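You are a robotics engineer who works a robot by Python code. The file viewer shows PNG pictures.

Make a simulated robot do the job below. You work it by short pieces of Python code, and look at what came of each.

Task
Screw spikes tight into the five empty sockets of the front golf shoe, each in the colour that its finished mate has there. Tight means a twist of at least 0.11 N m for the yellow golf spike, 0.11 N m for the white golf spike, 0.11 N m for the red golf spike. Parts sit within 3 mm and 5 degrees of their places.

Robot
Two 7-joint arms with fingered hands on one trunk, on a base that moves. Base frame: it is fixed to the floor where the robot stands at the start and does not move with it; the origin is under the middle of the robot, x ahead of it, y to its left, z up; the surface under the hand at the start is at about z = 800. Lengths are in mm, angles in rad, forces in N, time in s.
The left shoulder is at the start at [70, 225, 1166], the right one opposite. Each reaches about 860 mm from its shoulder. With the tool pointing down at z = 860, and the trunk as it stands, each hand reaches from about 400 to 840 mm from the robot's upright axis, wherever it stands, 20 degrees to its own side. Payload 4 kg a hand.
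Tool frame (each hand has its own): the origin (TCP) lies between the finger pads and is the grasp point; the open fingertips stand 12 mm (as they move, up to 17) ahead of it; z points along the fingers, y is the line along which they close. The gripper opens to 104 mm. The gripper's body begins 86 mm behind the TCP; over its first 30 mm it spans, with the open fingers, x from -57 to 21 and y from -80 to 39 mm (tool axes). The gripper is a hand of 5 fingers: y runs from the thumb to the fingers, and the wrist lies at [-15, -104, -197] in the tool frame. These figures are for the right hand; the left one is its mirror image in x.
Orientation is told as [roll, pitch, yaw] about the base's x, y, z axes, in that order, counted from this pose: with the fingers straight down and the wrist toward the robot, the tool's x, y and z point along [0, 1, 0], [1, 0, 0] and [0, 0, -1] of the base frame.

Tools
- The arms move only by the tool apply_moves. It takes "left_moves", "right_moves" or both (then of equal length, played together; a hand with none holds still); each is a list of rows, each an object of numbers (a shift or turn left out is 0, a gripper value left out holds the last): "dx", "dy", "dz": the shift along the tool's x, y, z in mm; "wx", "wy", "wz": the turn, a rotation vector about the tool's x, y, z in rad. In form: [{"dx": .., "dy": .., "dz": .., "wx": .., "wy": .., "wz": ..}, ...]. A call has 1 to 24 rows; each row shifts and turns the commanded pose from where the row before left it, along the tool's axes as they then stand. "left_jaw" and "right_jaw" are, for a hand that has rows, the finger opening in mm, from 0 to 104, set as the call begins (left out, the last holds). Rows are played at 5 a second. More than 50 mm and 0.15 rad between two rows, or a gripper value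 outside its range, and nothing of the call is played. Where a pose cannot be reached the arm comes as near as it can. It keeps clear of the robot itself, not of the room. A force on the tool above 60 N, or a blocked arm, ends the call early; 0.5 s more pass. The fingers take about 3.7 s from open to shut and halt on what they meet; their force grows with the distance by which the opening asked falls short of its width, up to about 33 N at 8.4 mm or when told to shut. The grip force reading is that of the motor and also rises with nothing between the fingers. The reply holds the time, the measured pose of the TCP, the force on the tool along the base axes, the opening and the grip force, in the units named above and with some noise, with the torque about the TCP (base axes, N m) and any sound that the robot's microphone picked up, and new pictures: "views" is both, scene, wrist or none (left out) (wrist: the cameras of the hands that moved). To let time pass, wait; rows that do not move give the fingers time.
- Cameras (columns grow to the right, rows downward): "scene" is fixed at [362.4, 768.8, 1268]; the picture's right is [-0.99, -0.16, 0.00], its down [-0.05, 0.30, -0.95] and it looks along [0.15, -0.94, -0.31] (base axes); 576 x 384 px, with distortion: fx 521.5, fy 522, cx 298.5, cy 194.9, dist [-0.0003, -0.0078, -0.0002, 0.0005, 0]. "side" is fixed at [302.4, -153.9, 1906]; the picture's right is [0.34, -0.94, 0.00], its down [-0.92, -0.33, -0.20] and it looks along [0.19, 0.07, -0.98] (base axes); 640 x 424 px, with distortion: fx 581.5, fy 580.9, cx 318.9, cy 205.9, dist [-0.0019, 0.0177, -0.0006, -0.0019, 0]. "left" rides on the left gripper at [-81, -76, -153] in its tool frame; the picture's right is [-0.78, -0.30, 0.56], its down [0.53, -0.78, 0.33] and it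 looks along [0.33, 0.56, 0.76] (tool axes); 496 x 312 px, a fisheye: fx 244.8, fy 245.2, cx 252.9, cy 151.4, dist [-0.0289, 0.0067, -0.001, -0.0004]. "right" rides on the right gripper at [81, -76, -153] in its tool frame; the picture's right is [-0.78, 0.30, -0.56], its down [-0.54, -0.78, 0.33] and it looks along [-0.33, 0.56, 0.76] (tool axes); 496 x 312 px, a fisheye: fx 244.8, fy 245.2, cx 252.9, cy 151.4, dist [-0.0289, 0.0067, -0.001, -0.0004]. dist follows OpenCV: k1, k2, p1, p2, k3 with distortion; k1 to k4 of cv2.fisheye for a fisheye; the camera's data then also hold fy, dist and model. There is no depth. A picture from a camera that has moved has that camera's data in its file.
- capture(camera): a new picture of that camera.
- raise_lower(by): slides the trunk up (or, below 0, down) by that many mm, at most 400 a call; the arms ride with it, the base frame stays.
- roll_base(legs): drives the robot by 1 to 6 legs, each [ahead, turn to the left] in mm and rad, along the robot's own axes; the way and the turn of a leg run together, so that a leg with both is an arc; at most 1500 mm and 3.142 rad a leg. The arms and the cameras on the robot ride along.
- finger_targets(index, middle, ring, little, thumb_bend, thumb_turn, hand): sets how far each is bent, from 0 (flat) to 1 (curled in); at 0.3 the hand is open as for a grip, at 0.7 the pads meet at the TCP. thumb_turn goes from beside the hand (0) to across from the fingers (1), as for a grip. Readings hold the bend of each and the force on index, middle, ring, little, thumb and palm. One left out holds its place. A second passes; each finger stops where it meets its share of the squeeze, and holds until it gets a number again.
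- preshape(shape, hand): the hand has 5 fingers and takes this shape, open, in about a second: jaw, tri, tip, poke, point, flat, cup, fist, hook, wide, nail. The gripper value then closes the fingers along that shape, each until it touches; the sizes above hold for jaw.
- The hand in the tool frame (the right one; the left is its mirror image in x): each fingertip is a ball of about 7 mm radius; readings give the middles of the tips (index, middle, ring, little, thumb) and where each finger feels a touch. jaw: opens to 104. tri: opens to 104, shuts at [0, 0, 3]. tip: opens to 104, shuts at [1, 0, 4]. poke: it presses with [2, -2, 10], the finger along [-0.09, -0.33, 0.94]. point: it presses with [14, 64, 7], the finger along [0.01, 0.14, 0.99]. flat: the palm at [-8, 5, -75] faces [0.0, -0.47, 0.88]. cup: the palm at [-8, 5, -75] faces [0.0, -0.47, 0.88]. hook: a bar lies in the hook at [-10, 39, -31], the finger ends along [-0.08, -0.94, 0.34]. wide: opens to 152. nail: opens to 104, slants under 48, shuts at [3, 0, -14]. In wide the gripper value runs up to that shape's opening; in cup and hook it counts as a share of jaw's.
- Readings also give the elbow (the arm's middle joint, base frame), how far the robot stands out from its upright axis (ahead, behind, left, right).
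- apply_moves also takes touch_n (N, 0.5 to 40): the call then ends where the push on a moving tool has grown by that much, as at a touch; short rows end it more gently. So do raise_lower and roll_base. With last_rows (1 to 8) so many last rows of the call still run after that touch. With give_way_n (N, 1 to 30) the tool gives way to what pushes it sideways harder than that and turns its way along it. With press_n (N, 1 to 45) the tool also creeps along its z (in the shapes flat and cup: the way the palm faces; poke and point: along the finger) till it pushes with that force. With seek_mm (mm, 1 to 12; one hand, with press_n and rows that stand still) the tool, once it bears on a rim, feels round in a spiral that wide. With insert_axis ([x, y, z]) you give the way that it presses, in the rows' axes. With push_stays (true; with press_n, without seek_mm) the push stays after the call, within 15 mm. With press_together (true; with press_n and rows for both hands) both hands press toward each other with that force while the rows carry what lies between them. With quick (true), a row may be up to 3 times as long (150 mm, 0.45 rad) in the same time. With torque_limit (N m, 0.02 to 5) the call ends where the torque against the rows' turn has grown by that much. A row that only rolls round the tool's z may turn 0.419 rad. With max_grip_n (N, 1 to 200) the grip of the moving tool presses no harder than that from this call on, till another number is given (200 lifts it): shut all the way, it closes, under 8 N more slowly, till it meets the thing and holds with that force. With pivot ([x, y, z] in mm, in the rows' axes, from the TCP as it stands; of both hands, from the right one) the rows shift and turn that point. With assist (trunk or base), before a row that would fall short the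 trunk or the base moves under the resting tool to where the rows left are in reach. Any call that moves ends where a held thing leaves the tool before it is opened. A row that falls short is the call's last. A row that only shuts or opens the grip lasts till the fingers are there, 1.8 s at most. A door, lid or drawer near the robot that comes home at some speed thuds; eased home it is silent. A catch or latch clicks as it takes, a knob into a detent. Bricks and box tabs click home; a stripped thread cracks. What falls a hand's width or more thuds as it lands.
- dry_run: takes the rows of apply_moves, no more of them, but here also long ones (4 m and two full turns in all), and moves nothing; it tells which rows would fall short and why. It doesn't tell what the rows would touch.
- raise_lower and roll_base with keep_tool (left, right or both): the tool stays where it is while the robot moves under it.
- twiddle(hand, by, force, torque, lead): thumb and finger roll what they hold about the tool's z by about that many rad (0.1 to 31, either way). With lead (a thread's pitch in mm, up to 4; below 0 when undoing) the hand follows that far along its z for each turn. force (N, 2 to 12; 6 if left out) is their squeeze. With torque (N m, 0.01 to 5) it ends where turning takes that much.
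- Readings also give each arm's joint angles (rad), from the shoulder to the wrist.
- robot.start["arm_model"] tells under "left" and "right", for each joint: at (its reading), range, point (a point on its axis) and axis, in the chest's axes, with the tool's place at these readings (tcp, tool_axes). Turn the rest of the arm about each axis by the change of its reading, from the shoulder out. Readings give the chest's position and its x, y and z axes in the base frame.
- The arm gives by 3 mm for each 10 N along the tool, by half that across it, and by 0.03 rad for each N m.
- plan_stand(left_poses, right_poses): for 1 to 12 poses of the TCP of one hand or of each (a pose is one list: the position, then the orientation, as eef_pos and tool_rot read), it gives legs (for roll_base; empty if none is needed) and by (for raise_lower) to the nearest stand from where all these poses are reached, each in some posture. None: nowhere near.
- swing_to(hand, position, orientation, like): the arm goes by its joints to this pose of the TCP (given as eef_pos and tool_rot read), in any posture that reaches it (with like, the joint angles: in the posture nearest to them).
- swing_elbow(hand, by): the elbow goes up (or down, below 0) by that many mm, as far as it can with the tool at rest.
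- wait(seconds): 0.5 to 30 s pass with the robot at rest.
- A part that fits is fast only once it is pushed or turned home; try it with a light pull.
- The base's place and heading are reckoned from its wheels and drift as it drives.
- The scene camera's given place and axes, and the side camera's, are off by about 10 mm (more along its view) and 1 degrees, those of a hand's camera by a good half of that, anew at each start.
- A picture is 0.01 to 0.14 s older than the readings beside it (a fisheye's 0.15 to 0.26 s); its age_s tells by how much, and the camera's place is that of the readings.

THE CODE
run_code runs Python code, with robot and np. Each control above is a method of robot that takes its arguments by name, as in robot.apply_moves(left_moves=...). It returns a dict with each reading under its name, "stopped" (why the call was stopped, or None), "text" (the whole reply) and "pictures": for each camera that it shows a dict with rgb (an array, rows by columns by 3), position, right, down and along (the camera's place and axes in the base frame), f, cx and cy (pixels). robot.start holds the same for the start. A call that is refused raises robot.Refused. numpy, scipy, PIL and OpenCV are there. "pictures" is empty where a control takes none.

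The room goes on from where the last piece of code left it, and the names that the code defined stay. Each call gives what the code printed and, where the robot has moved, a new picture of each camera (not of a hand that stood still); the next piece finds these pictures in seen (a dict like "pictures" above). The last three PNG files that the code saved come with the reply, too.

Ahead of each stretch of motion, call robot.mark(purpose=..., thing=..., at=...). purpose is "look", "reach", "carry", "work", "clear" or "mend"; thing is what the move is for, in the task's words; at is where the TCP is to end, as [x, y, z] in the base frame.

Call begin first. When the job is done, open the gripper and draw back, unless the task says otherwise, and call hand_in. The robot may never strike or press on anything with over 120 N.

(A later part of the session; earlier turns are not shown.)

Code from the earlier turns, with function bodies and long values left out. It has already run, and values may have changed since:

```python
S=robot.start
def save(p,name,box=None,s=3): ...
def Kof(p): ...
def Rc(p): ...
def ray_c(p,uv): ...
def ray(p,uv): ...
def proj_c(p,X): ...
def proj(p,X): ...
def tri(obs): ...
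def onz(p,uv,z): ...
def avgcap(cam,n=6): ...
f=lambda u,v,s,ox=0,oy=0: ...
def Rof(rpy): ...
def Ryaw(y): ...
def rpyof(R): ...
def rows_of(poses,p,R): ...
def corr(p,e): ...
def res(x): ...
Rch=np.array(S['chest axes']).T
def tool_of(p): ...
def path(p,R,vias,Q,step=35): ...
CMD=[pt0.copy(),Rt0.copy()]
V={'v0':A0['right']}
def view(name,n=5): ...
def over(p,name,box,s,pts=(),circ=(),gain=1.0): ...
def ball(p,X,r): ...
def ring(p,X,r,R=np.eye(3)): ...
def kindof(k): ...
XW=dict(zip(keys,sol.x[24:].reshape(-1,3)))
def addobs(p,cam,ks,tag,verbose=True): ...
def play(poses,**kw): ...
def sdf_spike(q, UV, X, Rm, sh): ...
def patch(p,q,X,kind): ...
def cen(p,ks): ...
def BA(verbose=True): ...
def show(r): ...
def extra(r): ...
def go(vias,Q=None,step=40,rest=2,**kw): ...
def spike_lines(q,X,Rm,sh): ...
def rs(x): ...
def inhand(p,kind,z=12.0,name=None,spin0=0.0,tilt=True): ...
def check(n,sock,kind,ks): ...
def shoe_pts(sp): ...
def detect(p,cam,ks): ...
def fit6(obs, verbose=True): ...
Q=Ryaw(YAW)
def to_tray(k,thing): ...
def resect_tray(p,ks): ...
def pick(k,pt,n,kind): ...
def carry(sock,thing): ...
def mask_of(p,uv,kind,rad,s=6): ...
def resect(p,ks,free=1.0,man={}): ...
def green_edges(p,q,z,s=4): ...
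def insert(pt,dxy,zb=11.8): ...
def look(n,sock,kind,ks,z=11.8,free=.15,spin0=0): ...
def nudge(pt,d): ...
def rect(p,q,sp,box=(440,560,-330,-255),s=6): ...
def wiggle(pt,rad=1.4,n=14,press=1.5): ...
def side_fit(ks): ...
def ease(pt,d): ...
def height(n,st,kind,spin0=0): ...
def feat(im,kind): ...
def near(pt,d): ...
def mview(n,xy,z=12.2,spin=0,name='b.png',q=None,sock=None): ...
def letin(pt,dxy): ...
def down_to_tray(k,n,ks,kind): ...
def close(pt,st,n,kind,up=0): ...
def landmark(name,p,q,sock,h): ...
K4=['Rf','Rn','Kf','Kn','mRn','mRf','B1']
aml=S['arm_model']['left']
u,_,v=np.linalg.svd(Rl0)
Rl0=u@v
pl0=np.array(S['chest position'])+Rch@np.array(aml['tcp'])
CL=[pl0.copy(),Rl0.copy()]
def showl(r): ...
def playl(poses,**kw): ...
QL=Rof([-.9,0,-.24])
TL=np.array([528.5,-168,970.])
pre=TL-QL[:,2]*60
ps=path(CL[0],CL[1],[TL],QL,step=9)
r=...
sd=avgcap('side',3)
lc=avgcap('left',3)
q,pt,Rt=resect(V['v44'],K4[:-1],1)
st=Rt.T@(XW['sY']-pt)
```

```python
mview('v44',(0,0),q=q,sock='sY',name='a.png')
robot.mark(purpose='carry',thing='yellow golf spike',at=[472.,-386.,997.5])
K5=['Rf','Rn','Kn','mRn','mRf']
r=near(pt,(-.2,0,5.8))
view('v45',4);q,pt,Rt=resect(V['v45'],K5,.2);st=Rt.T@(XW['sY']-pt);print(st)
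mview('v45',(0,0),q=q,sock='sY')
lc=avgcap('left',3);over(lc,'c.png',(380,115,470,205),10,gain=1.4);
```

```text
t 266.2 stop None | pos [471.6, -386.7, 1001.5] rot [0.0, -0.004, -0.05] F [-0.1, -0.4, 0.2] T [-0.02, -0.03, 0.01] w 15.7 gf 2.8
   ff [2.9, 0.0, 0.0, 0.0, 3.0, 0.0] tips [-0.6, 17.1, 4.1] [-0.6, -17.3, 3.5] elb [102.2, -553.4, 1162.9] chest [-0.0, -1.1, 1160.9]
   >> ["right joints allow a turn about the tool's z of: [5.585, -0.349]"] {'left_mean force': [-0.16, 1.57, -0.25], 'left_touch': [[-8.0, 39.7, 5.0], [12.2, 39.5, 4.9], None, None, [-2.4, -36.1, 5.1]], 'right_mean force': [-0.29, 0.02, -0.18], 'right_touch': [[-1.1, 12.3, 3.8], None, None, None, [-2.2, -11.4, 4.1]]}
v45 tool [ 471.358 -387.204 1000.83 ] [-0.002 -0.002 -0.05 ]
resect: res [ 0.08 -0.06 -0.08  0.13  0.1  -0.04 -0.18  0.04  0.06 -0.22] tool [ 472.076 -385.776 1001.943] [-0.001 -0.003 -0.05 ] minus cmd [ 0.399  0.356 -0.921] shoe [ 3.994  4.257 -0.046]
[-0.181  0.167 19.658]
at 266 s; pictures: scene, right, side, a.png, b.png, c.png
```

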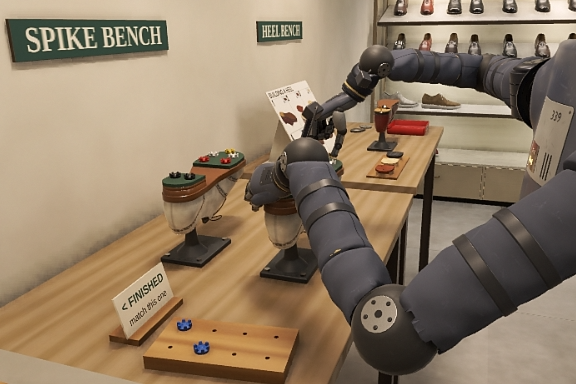

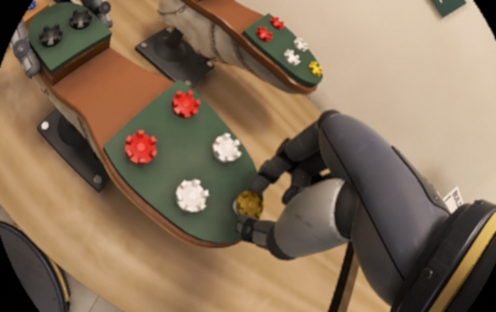

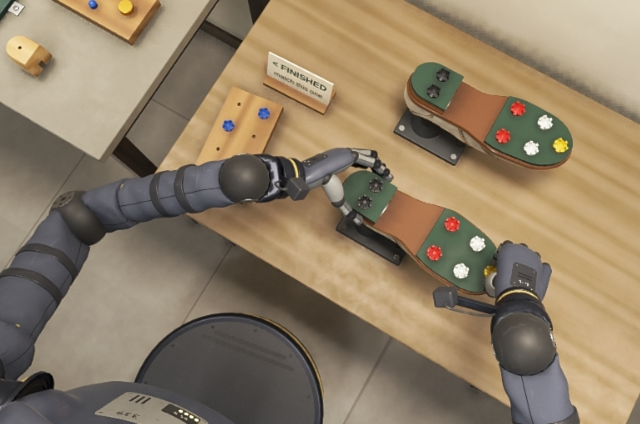

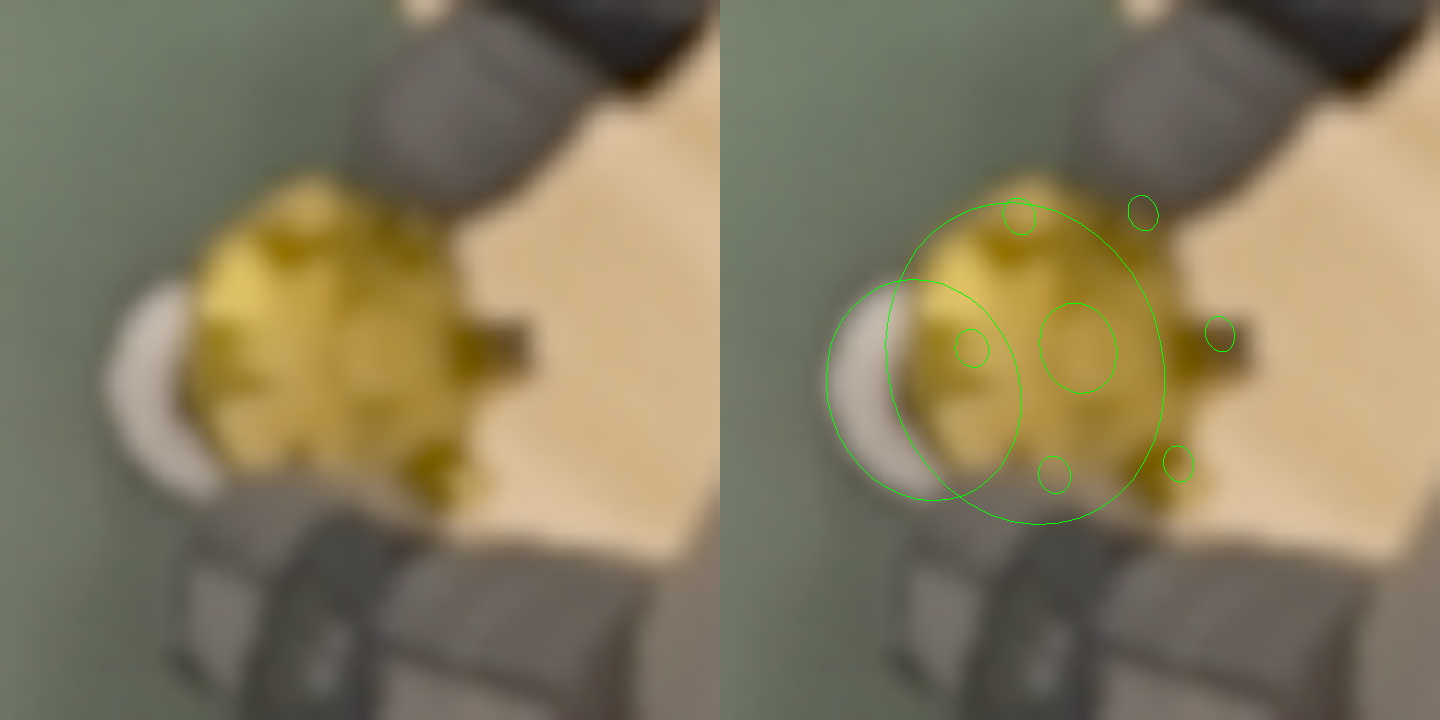

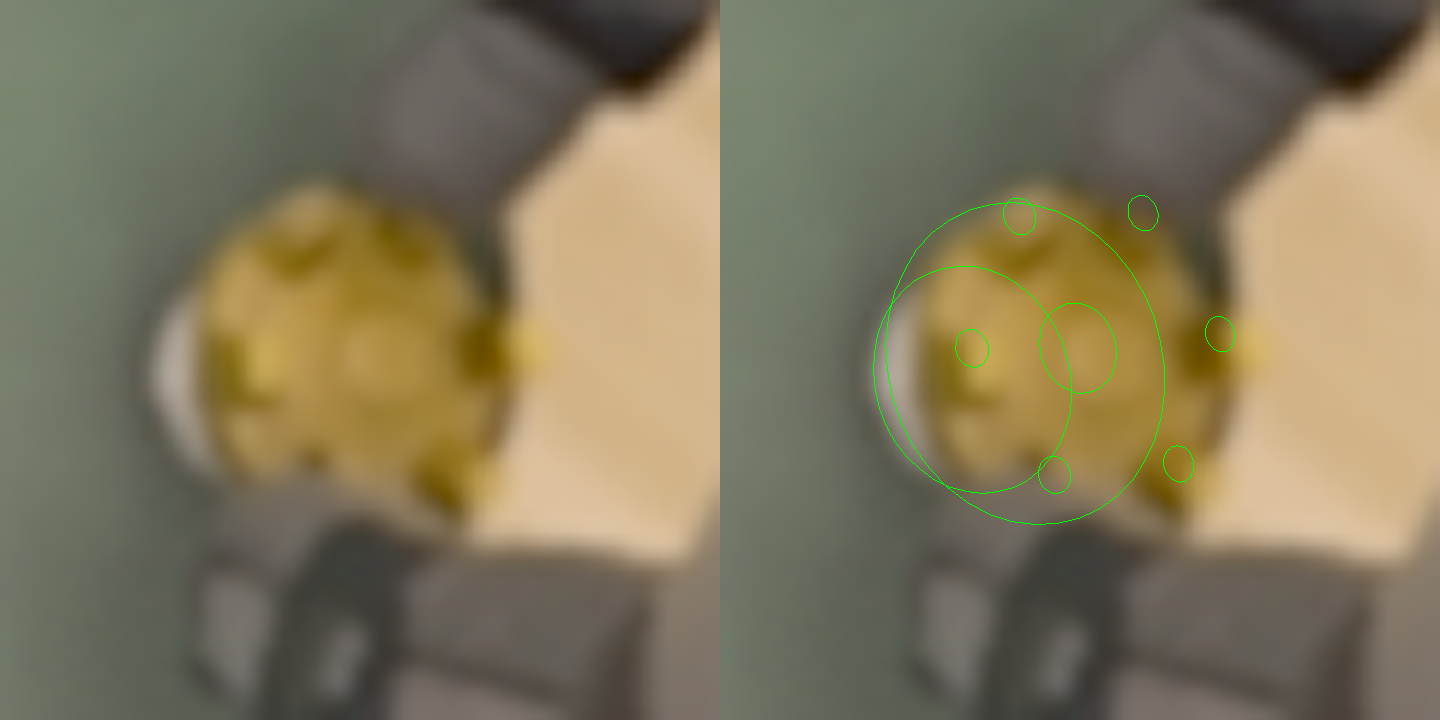

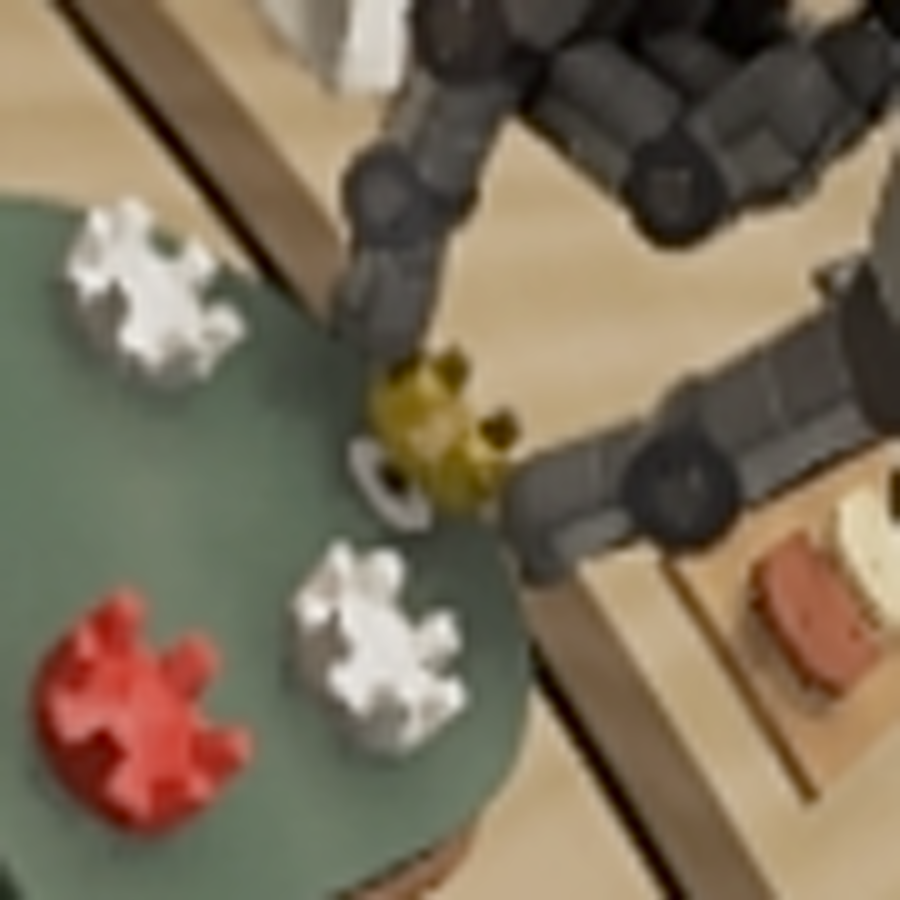

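```python
def letin(pt,dxy):
    CMD[0]=pt.copy();p=pt.copy()
    return play([(p+Q@[dxy[0],dxy[1],z],Q) for z in [.1]+list(np.arange(.4,7.3,.6))],touch_n=2)
r=letin(pt,(1.3,-.1))
view('v46',4);q,pt,Rt=resect(V['v46'],K5,.2);st=Rt.T@(XW['sY']-pt);print(st)
mview('v46',(-1.5,.25),q=q,sock='sY')
lc=avgcap('left',3);over(lc,'c.png',(380,115,470,205),10,gain=1.4);
```

```text
t 268.7 stop stopped in row 10 (right hand): the force on the tool changed by as much as was asked; the commanded pose now lies on the row's line, as far along as the tool got | pos [473.8, -386.7, 996.7] rot [0.0, -0.004, -0.05] F [-0.4, -0.2, 1.3] T [-0.01, -0.02, -0.03] w 15.3 gf 3.2
   ff [3.4, 0.1, 0.0, 0.1, 3.0, 0.1] tips [-0.9, 16.8, 4.9] [-0.6, -16.9, 2.2] elb [101.5, -556.4, 1160.6] chest [-0.1, -1.1, 1160.9]
   >> ["right joints allow a turn about the tool's z of: [5.585, -0.349]", "stopped in row 10 (right hand): the force on the tool changed by as much as was asked; the commanded pose now lies on the row's line, as far along as the tool got"] {'left_touch': [[-8.3, 40.3, 5.5], [11.8, 40.1, 4.5], None, None, [-1.4, -35.8, 5.5]], 'right_touch': [[-0.9, 12.5, 3.8], None, None, None, [-1.1, -10.4, 2.8]]}
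v46 tool [ 472.56  -385.81   996.173] [-0.002 -0.005 -0.049]
resect: res [ 0.1  -0.07 -0.13  0.1   0.05 -0.16 -0.24  0.13  0.17  0.02] tool [ 472.132 -384.54   997.658] [-0.001 -0.005 -0.051] minus cmd [ 0.091 -0.067  2.715] shoe [ 3.939  4.204 -0.046]
[-1.51   0.222 15.376]
at 269 s; pictures: scene, right, side, b.png, c.png
```

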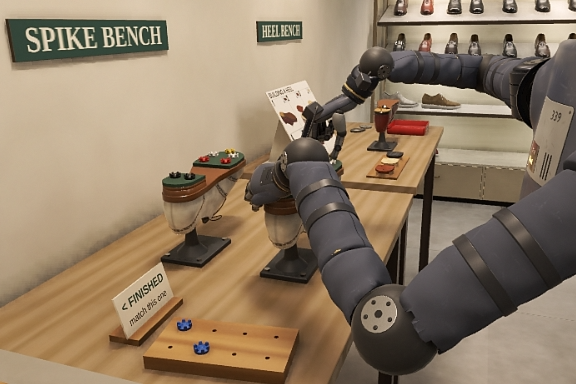

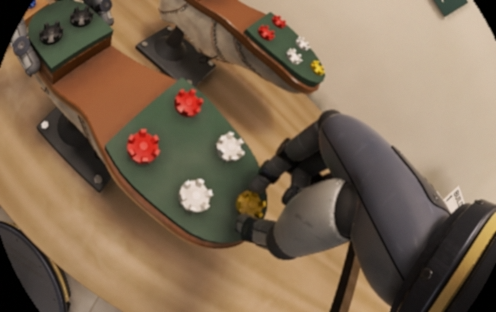

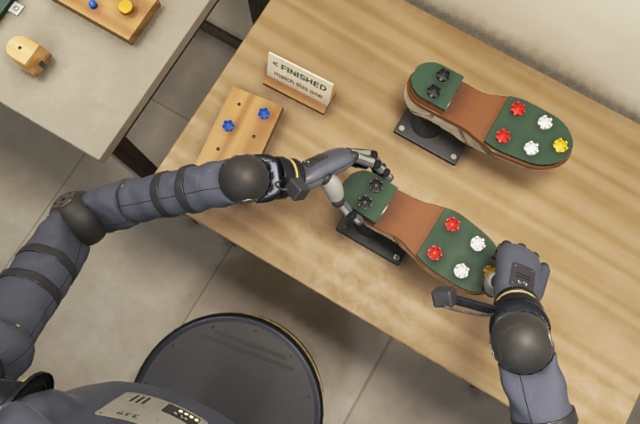

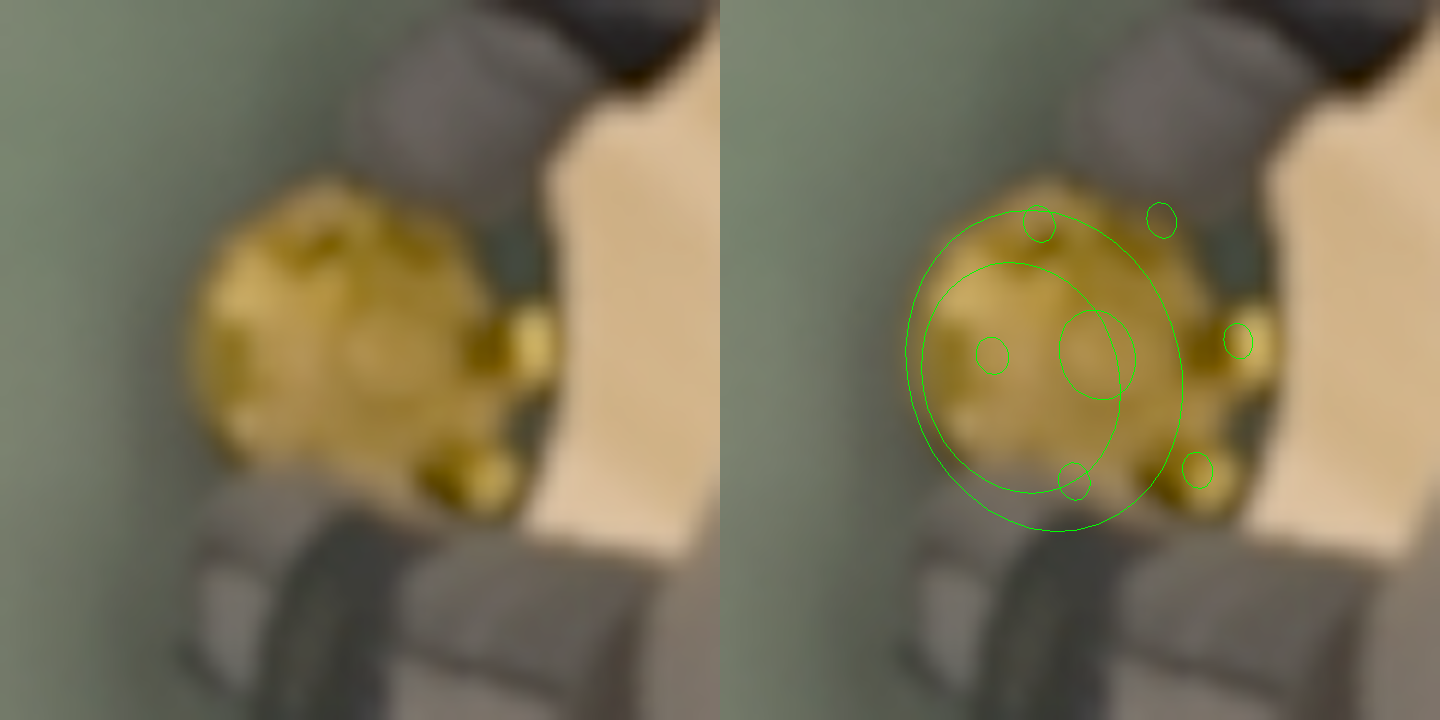

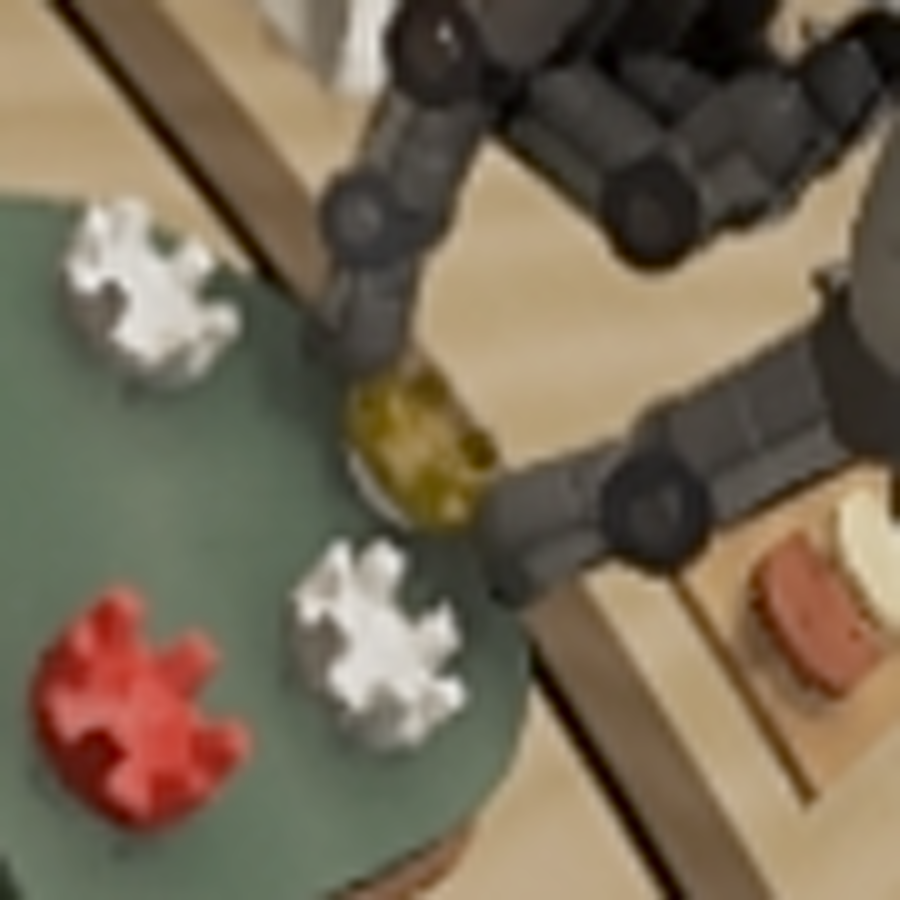

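```python
robot.mark(purpose='work',thing='yellow golf spike',at=[473.3,-386.,995.])
def ease(pt,d):
    CMD[0]=pt.copy();p=pt.copy();d=np.array(d,float)
    return play([(p+Q@(d*a),Q) for a in(0,0,0,.5,1,1,1)],right_jaw=27,max_grip_n=20)
r=ease(pt,(-1.4,1.1,2.3))
view('v47',4);q,pt,Rt=resect(V['v47'],K5,.2);st=Rt.T@(XW['sY']-pt);print(st)
mview('v47',st,z=st[2]-3.3,q=q)
LC={'v47':avgcap('left',3)};over(LC['v47'],'c.png',(380,115,470,205),10,gain=1.4);
```

```text
t 270.8 stop None | pos [473.5, -386.5, 994.8] rot [0.0, -0.002, -0.05] F [0.2, -0.3, 0.5] T [0.0, -0.01, 0.01] w 24.9 gf 0.0
   ff [0.0, 0.0, 0.1, 0.0, 0.2, 0.0] tips [0.4, 20.4, 4.6] [0.2, -21.4, 3.2] elb [101.5, -556.4, 1160.6] chest [-0.1, -1.2, 1160.9]
   >> ["right joints allow a turn about the tool's z of: [5.585, -0.349]"] {'left_mean force': [-0.36, 1.55, 0.34], 'left_touch': [[-8.7, 39.8, 5.2], [11.0, 38.2, 4.7], None, None, [-1.6, -36.8, 5.4]], 'right_mean force': [-0.04, -0.05, 0.24]}
v47 tool [ 473.281 -386.293  994.012] [-0.001 -0.002 -0.047]
resect: res [ 0.05 -0.08 -0.22  0.1   0.16 -0.09 -0.12  0.22  0.22 -0.1 ] tool [ 473.422 -385.73   994.93 ] [-0.    -0.003 -0.049] minus cmd [ 0.262  0.263 -0.428] shoe [ 3.902  4.117 -0.045]
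[-0.533 -0.904 12.642]
at 271 s; pictures: scene, right, side, b.png, c.png
```

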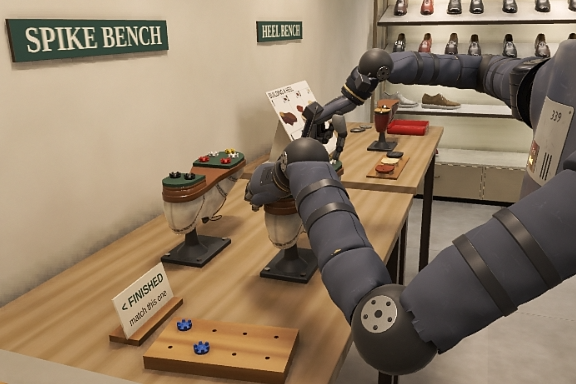

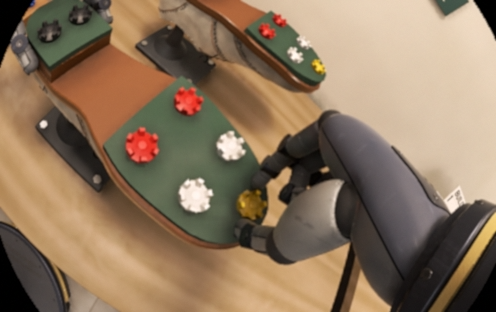

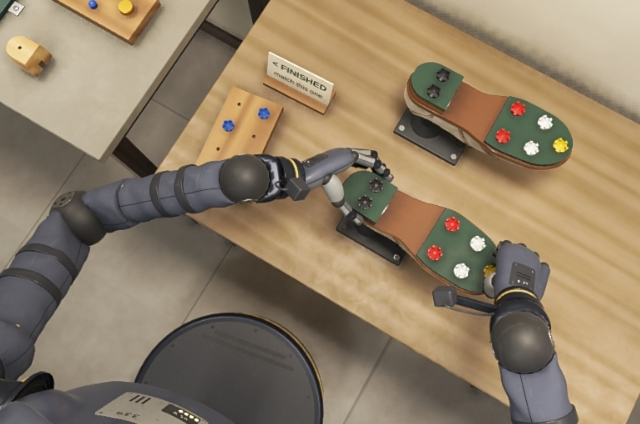

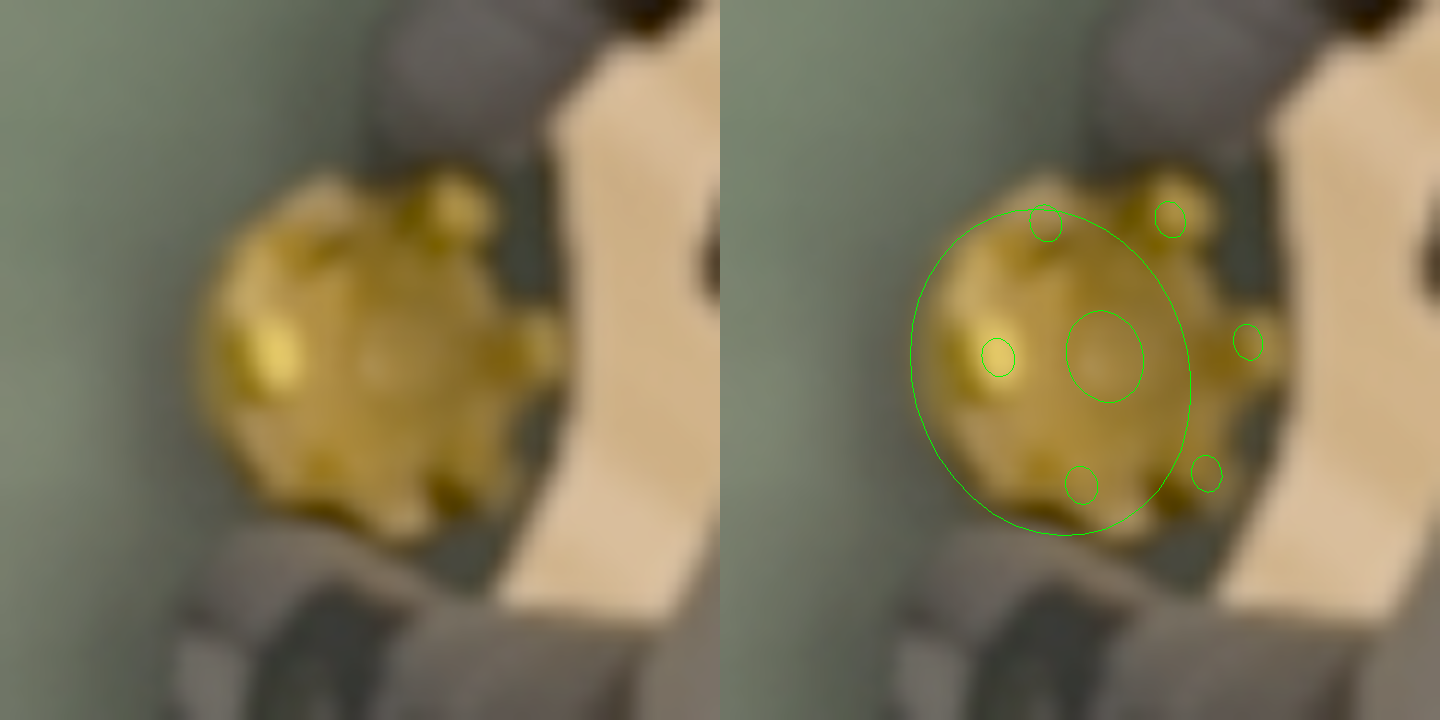

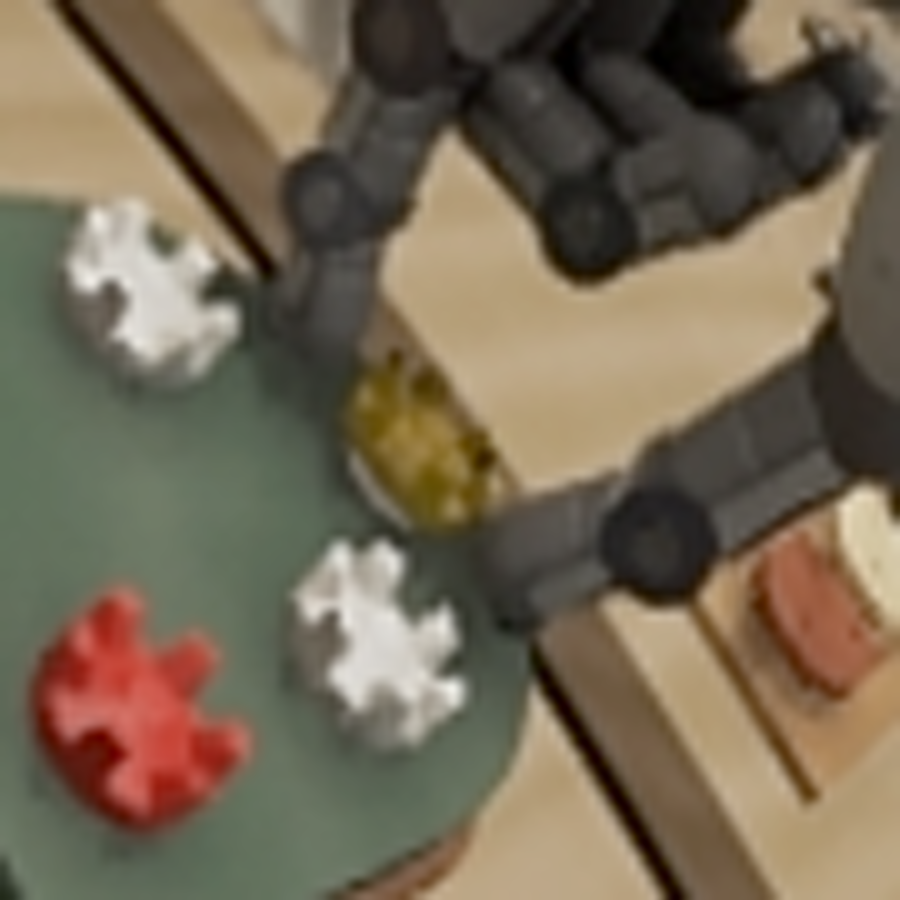

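```python
def after(n,sock,ks=K5,free=.7,h=0):
    view(n,3);q,pt,Rt=resect(V[n],ks,free);st=Rt.T@(XW[sock]-pt);print('socket in tool',st)
    mview(n,st,z=st[2]-h,q=q)
    LC[n]=avgcap('left',3);over(LC[n],'c.png',(335,110,470,220),8,gain=1.4);return q,pt,Rt,st
r=robot.twiddle(hand='right',by=22,force=6,torque=0.14,lead=0.02);show(r);showl(r)
q,pt,Rt,st=after('v48','sY')
```

```text
t 330.6 stop the twist at the wrist rose to the torque asked for | pos [483.8, -423.6, 988.7] rot [-0.004, 0.016, 1.626] F [0.2, -15.1, 4.6] T [0.11, -0.02, -0.01] w 31.3 gf 0.1
   ff [14.5, 0.1, 0.0, 0.0, 0.0, 0.0] tips [-0.1, 21.1, 4.4] [0.6, -23.9, 3.3] elb [193.0, -531.2, 1199.1] chest [0.1, -1.0, 1161.3]
   >> ['fingers rolled: 18.57', 'strokes: 21', 'stopped: the twist at the wrist rose to the torque asked for'] {'left_mean force': [0.88, 3.55, 0.08], 'left_touch': [[-8.1, 40.4, 4.4], [12.6, 38.7, 3.4], None, None, [0.1, -37.6, 6.2]], 'right_mean force': [0.24, -7.63, 2.93], 'right_touch': [[0.4, 28.4, 3.1], None, None, None, None]}
t 330.6 stop the twist at the wrist rose to the torque asked for | L pos [529.5, -168.6, 970.0] rot [-0.894, -0.001, -0.236] F [1.0, 7.2, -0.2] [0.88, 3.55, 0.08] T [0.0, 0.0, 0.01] w 71.7 gf 11.4
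   ff [6.3, 5.1, 0.0, 0.0, 11.1, 0.0] bend [0.41, 0.41, 0.38, 0.39, 0.38, 0.99] tips [[-7.9, 44.1, 5.4], [13.4, 44.3, 3.4], [28.0, 49.9, -0.5], [41.7, 49.1, -14.8], [0.4, -42.3, 5.4]] touch [[-8.1, 40.4, 4.4], [12.6, 38.7, 3.4], None, None, [0.1, -37.6, 6.2]] elb [332.6, 274.4, 965.4] chest [0.1, -1.0, 1161.3] R pos [483.8, -423.6, 988.7]
v48 tool [ 484.626 -422.705  988.649] [-0.005  0.012  1.625]
resect: res [  3.48 -26.21 -14.98   0.28  -0.42   2.37   8.4   -5.81   0.05   1.41] tool [ 496.024 -422.652  994.591] [-0.059  0.061  1.678] minus cmd [ 22.864 -36.659  -0.767] shoe [ 4.222  5.038 -0.064]
socket in tool [23.769 41.902  8.372]
at 331 s; pictures: scene, right, side, b.png, c.png
```

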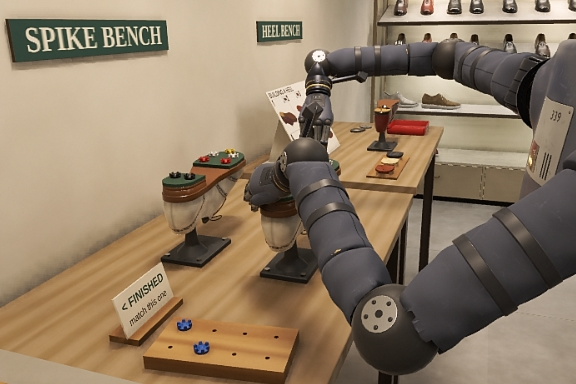

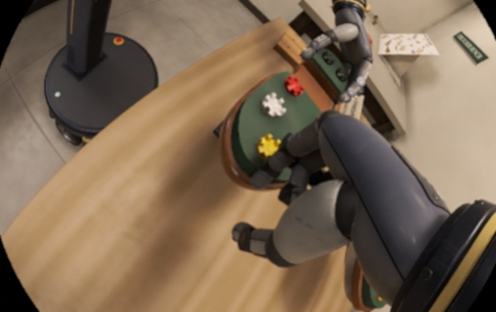

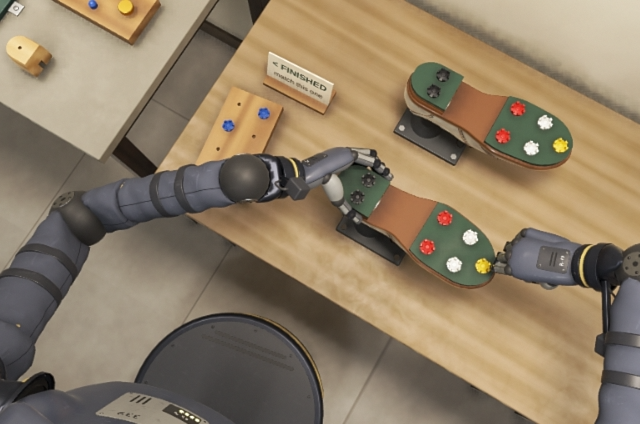

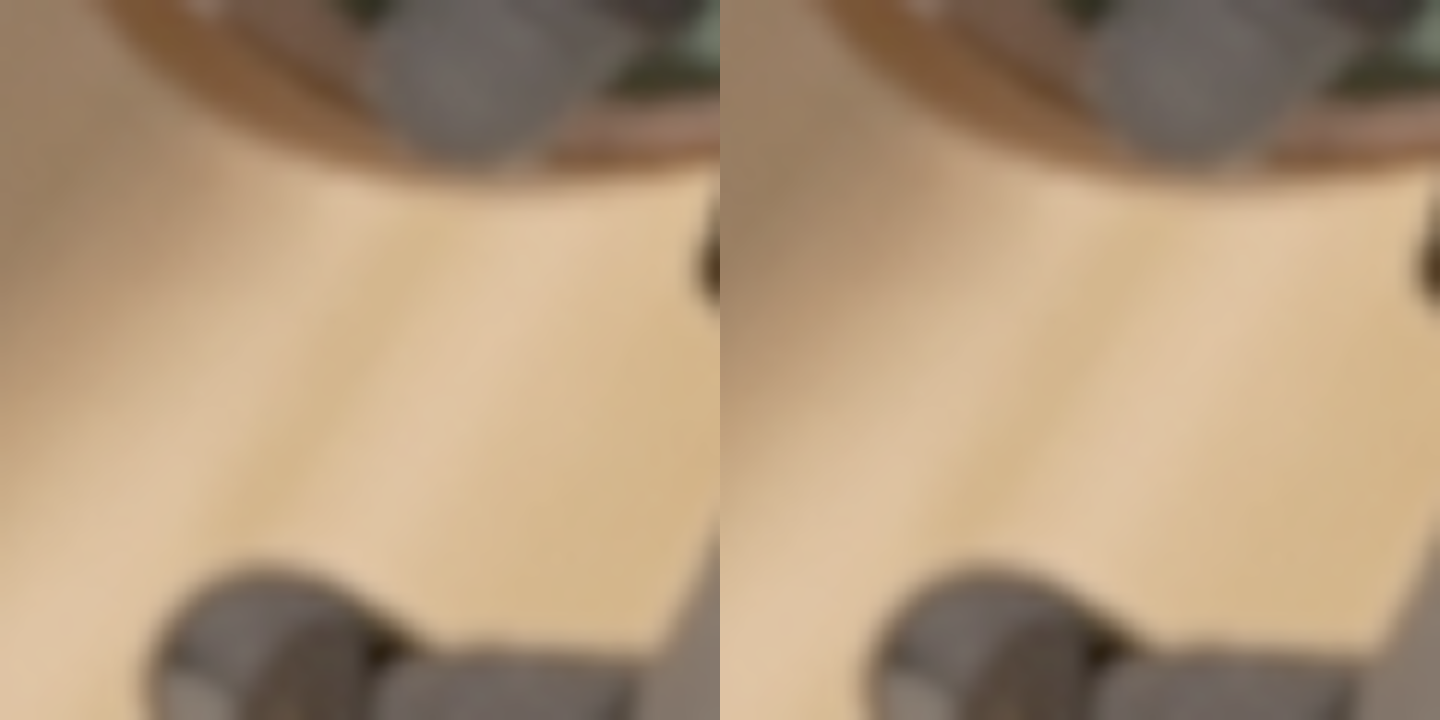

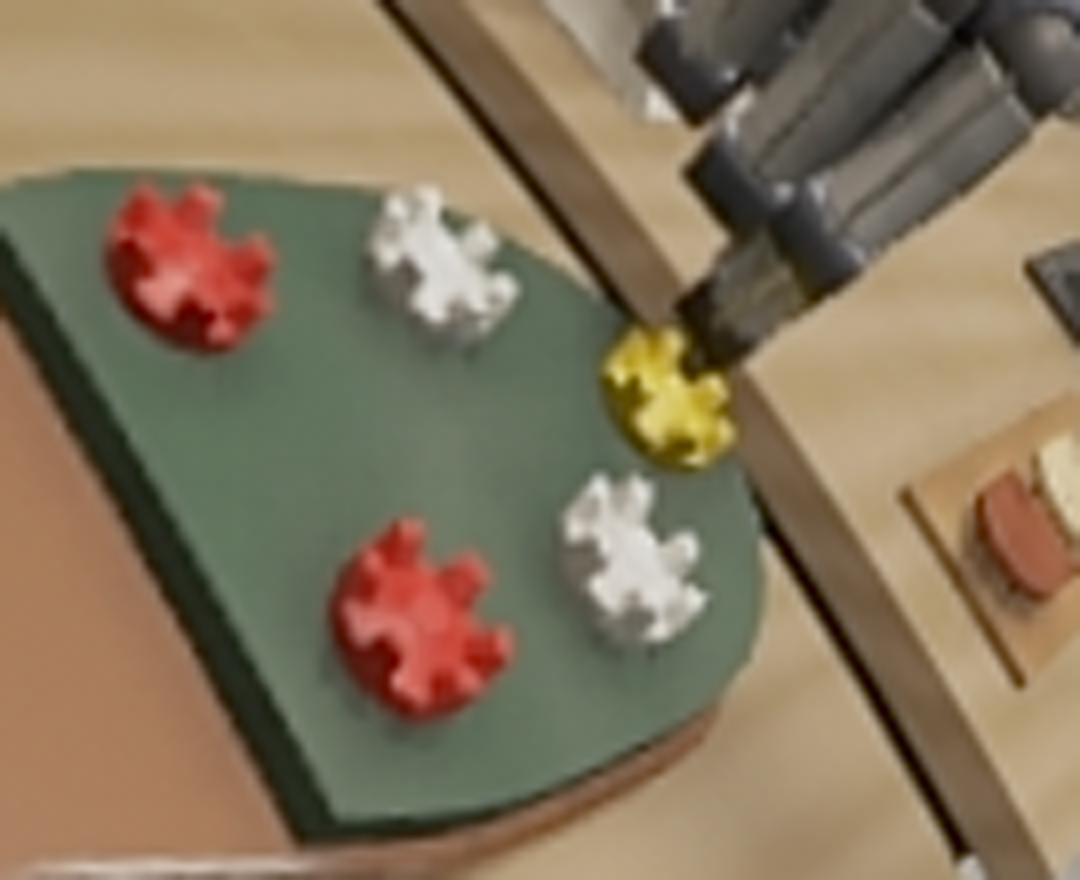

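```python
robot.mark(purpose='mend',thing='front golf shoe',at=[484.,-436.,1015.])
CMD[:]=[np.array([484.2,-421.,988.]),Rof([-.004,.014,1.626])]
p=CMD[0].copy();R_=CMD[1]
r=play([(p+d,R_) for d in([0,-2,.5],[0,-5,1.5],[0,-8,3],[0,-11,7],[0,-13,14],[0,-14,22],[0,-14,27],[0,-14,27],[0,-14,27])]);showl(r)
sd=avgcap('side',3);over(sd,'a.png',(260,110,530,320),4.5,gain=1.2);view('v49',3);over(V['v49'],'b.png',(150,0,450,260),4,gain=1.3)
lc=avgcap('left',3);over(lc,'c.png',(150,60,496,312),4,gain=1.3);
```

```text
t 332.5 stop None | pos [484.6, -430.5, 1015.5] rot [-0.004, 0.014, 1.628] F [-0.2, -0.6, -0.7] T [0.0, 0.02, 0.0] w 34.1 gf 0.1
   ff [0.0, 0.1, 0.0, 0.0, 0.0, 0.0] tips [0.2, 24.1, 4.1] [0.6, -23.9, 3.3] elb [194.1, -526.5, 1205.1] chest [0.3, -0.0, 1161.8]
   >> ["right joints allow a turn about the tool's z of: [1.222, -4.887]"] {'left_mean force': [0.61, 0.92, 0.33], 'left_touch': [[-8.0, 39.6, 5.0], [12.7, 39.0, 4.8], None, None, [0.2, -37.0, 5.1]], 'right_mean force': [0.44, 0.02, 0.12]}
t 332.5 stop None | L pos [527.3, -169.3, 969.7] rot [-0.898, -0.002, -0.237] F [0.5, 2.4, 0.3] [0.61, 0.92, 0.33] T [-0.02, -0.03, 0.02] w 71.7 gf 10.8
   ff [6.4, 4.6, 0.0, 0.1, 10.8, 0.0] bend [0.41, 0.41, 0.38, 0.39, 0.38, 0.99] tips [[-7.9, 44.1, 5.4], [12.7, 44.2, 5.1], [28.0, 49.9, -0.5], [41.7, 49.1, -14.8], [0.4, -42.3, 5.4]] touch [[-8.0, 39.6, 5.0], [12.7, 39.0, 4.8], None, None, [0.2, -37.0, 5.1]] elb [329.7, 270.4, 964.5] chest [0.3, -0.0, 1161.8] R pos [484.6, -430.5, 1015.5]
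v49 tool [ 483.433 -431.454 1013.278] [-0.002  0.013  1.628]
at 333 s; pictures: scene, right, side, a.png, b.png, c.png
```

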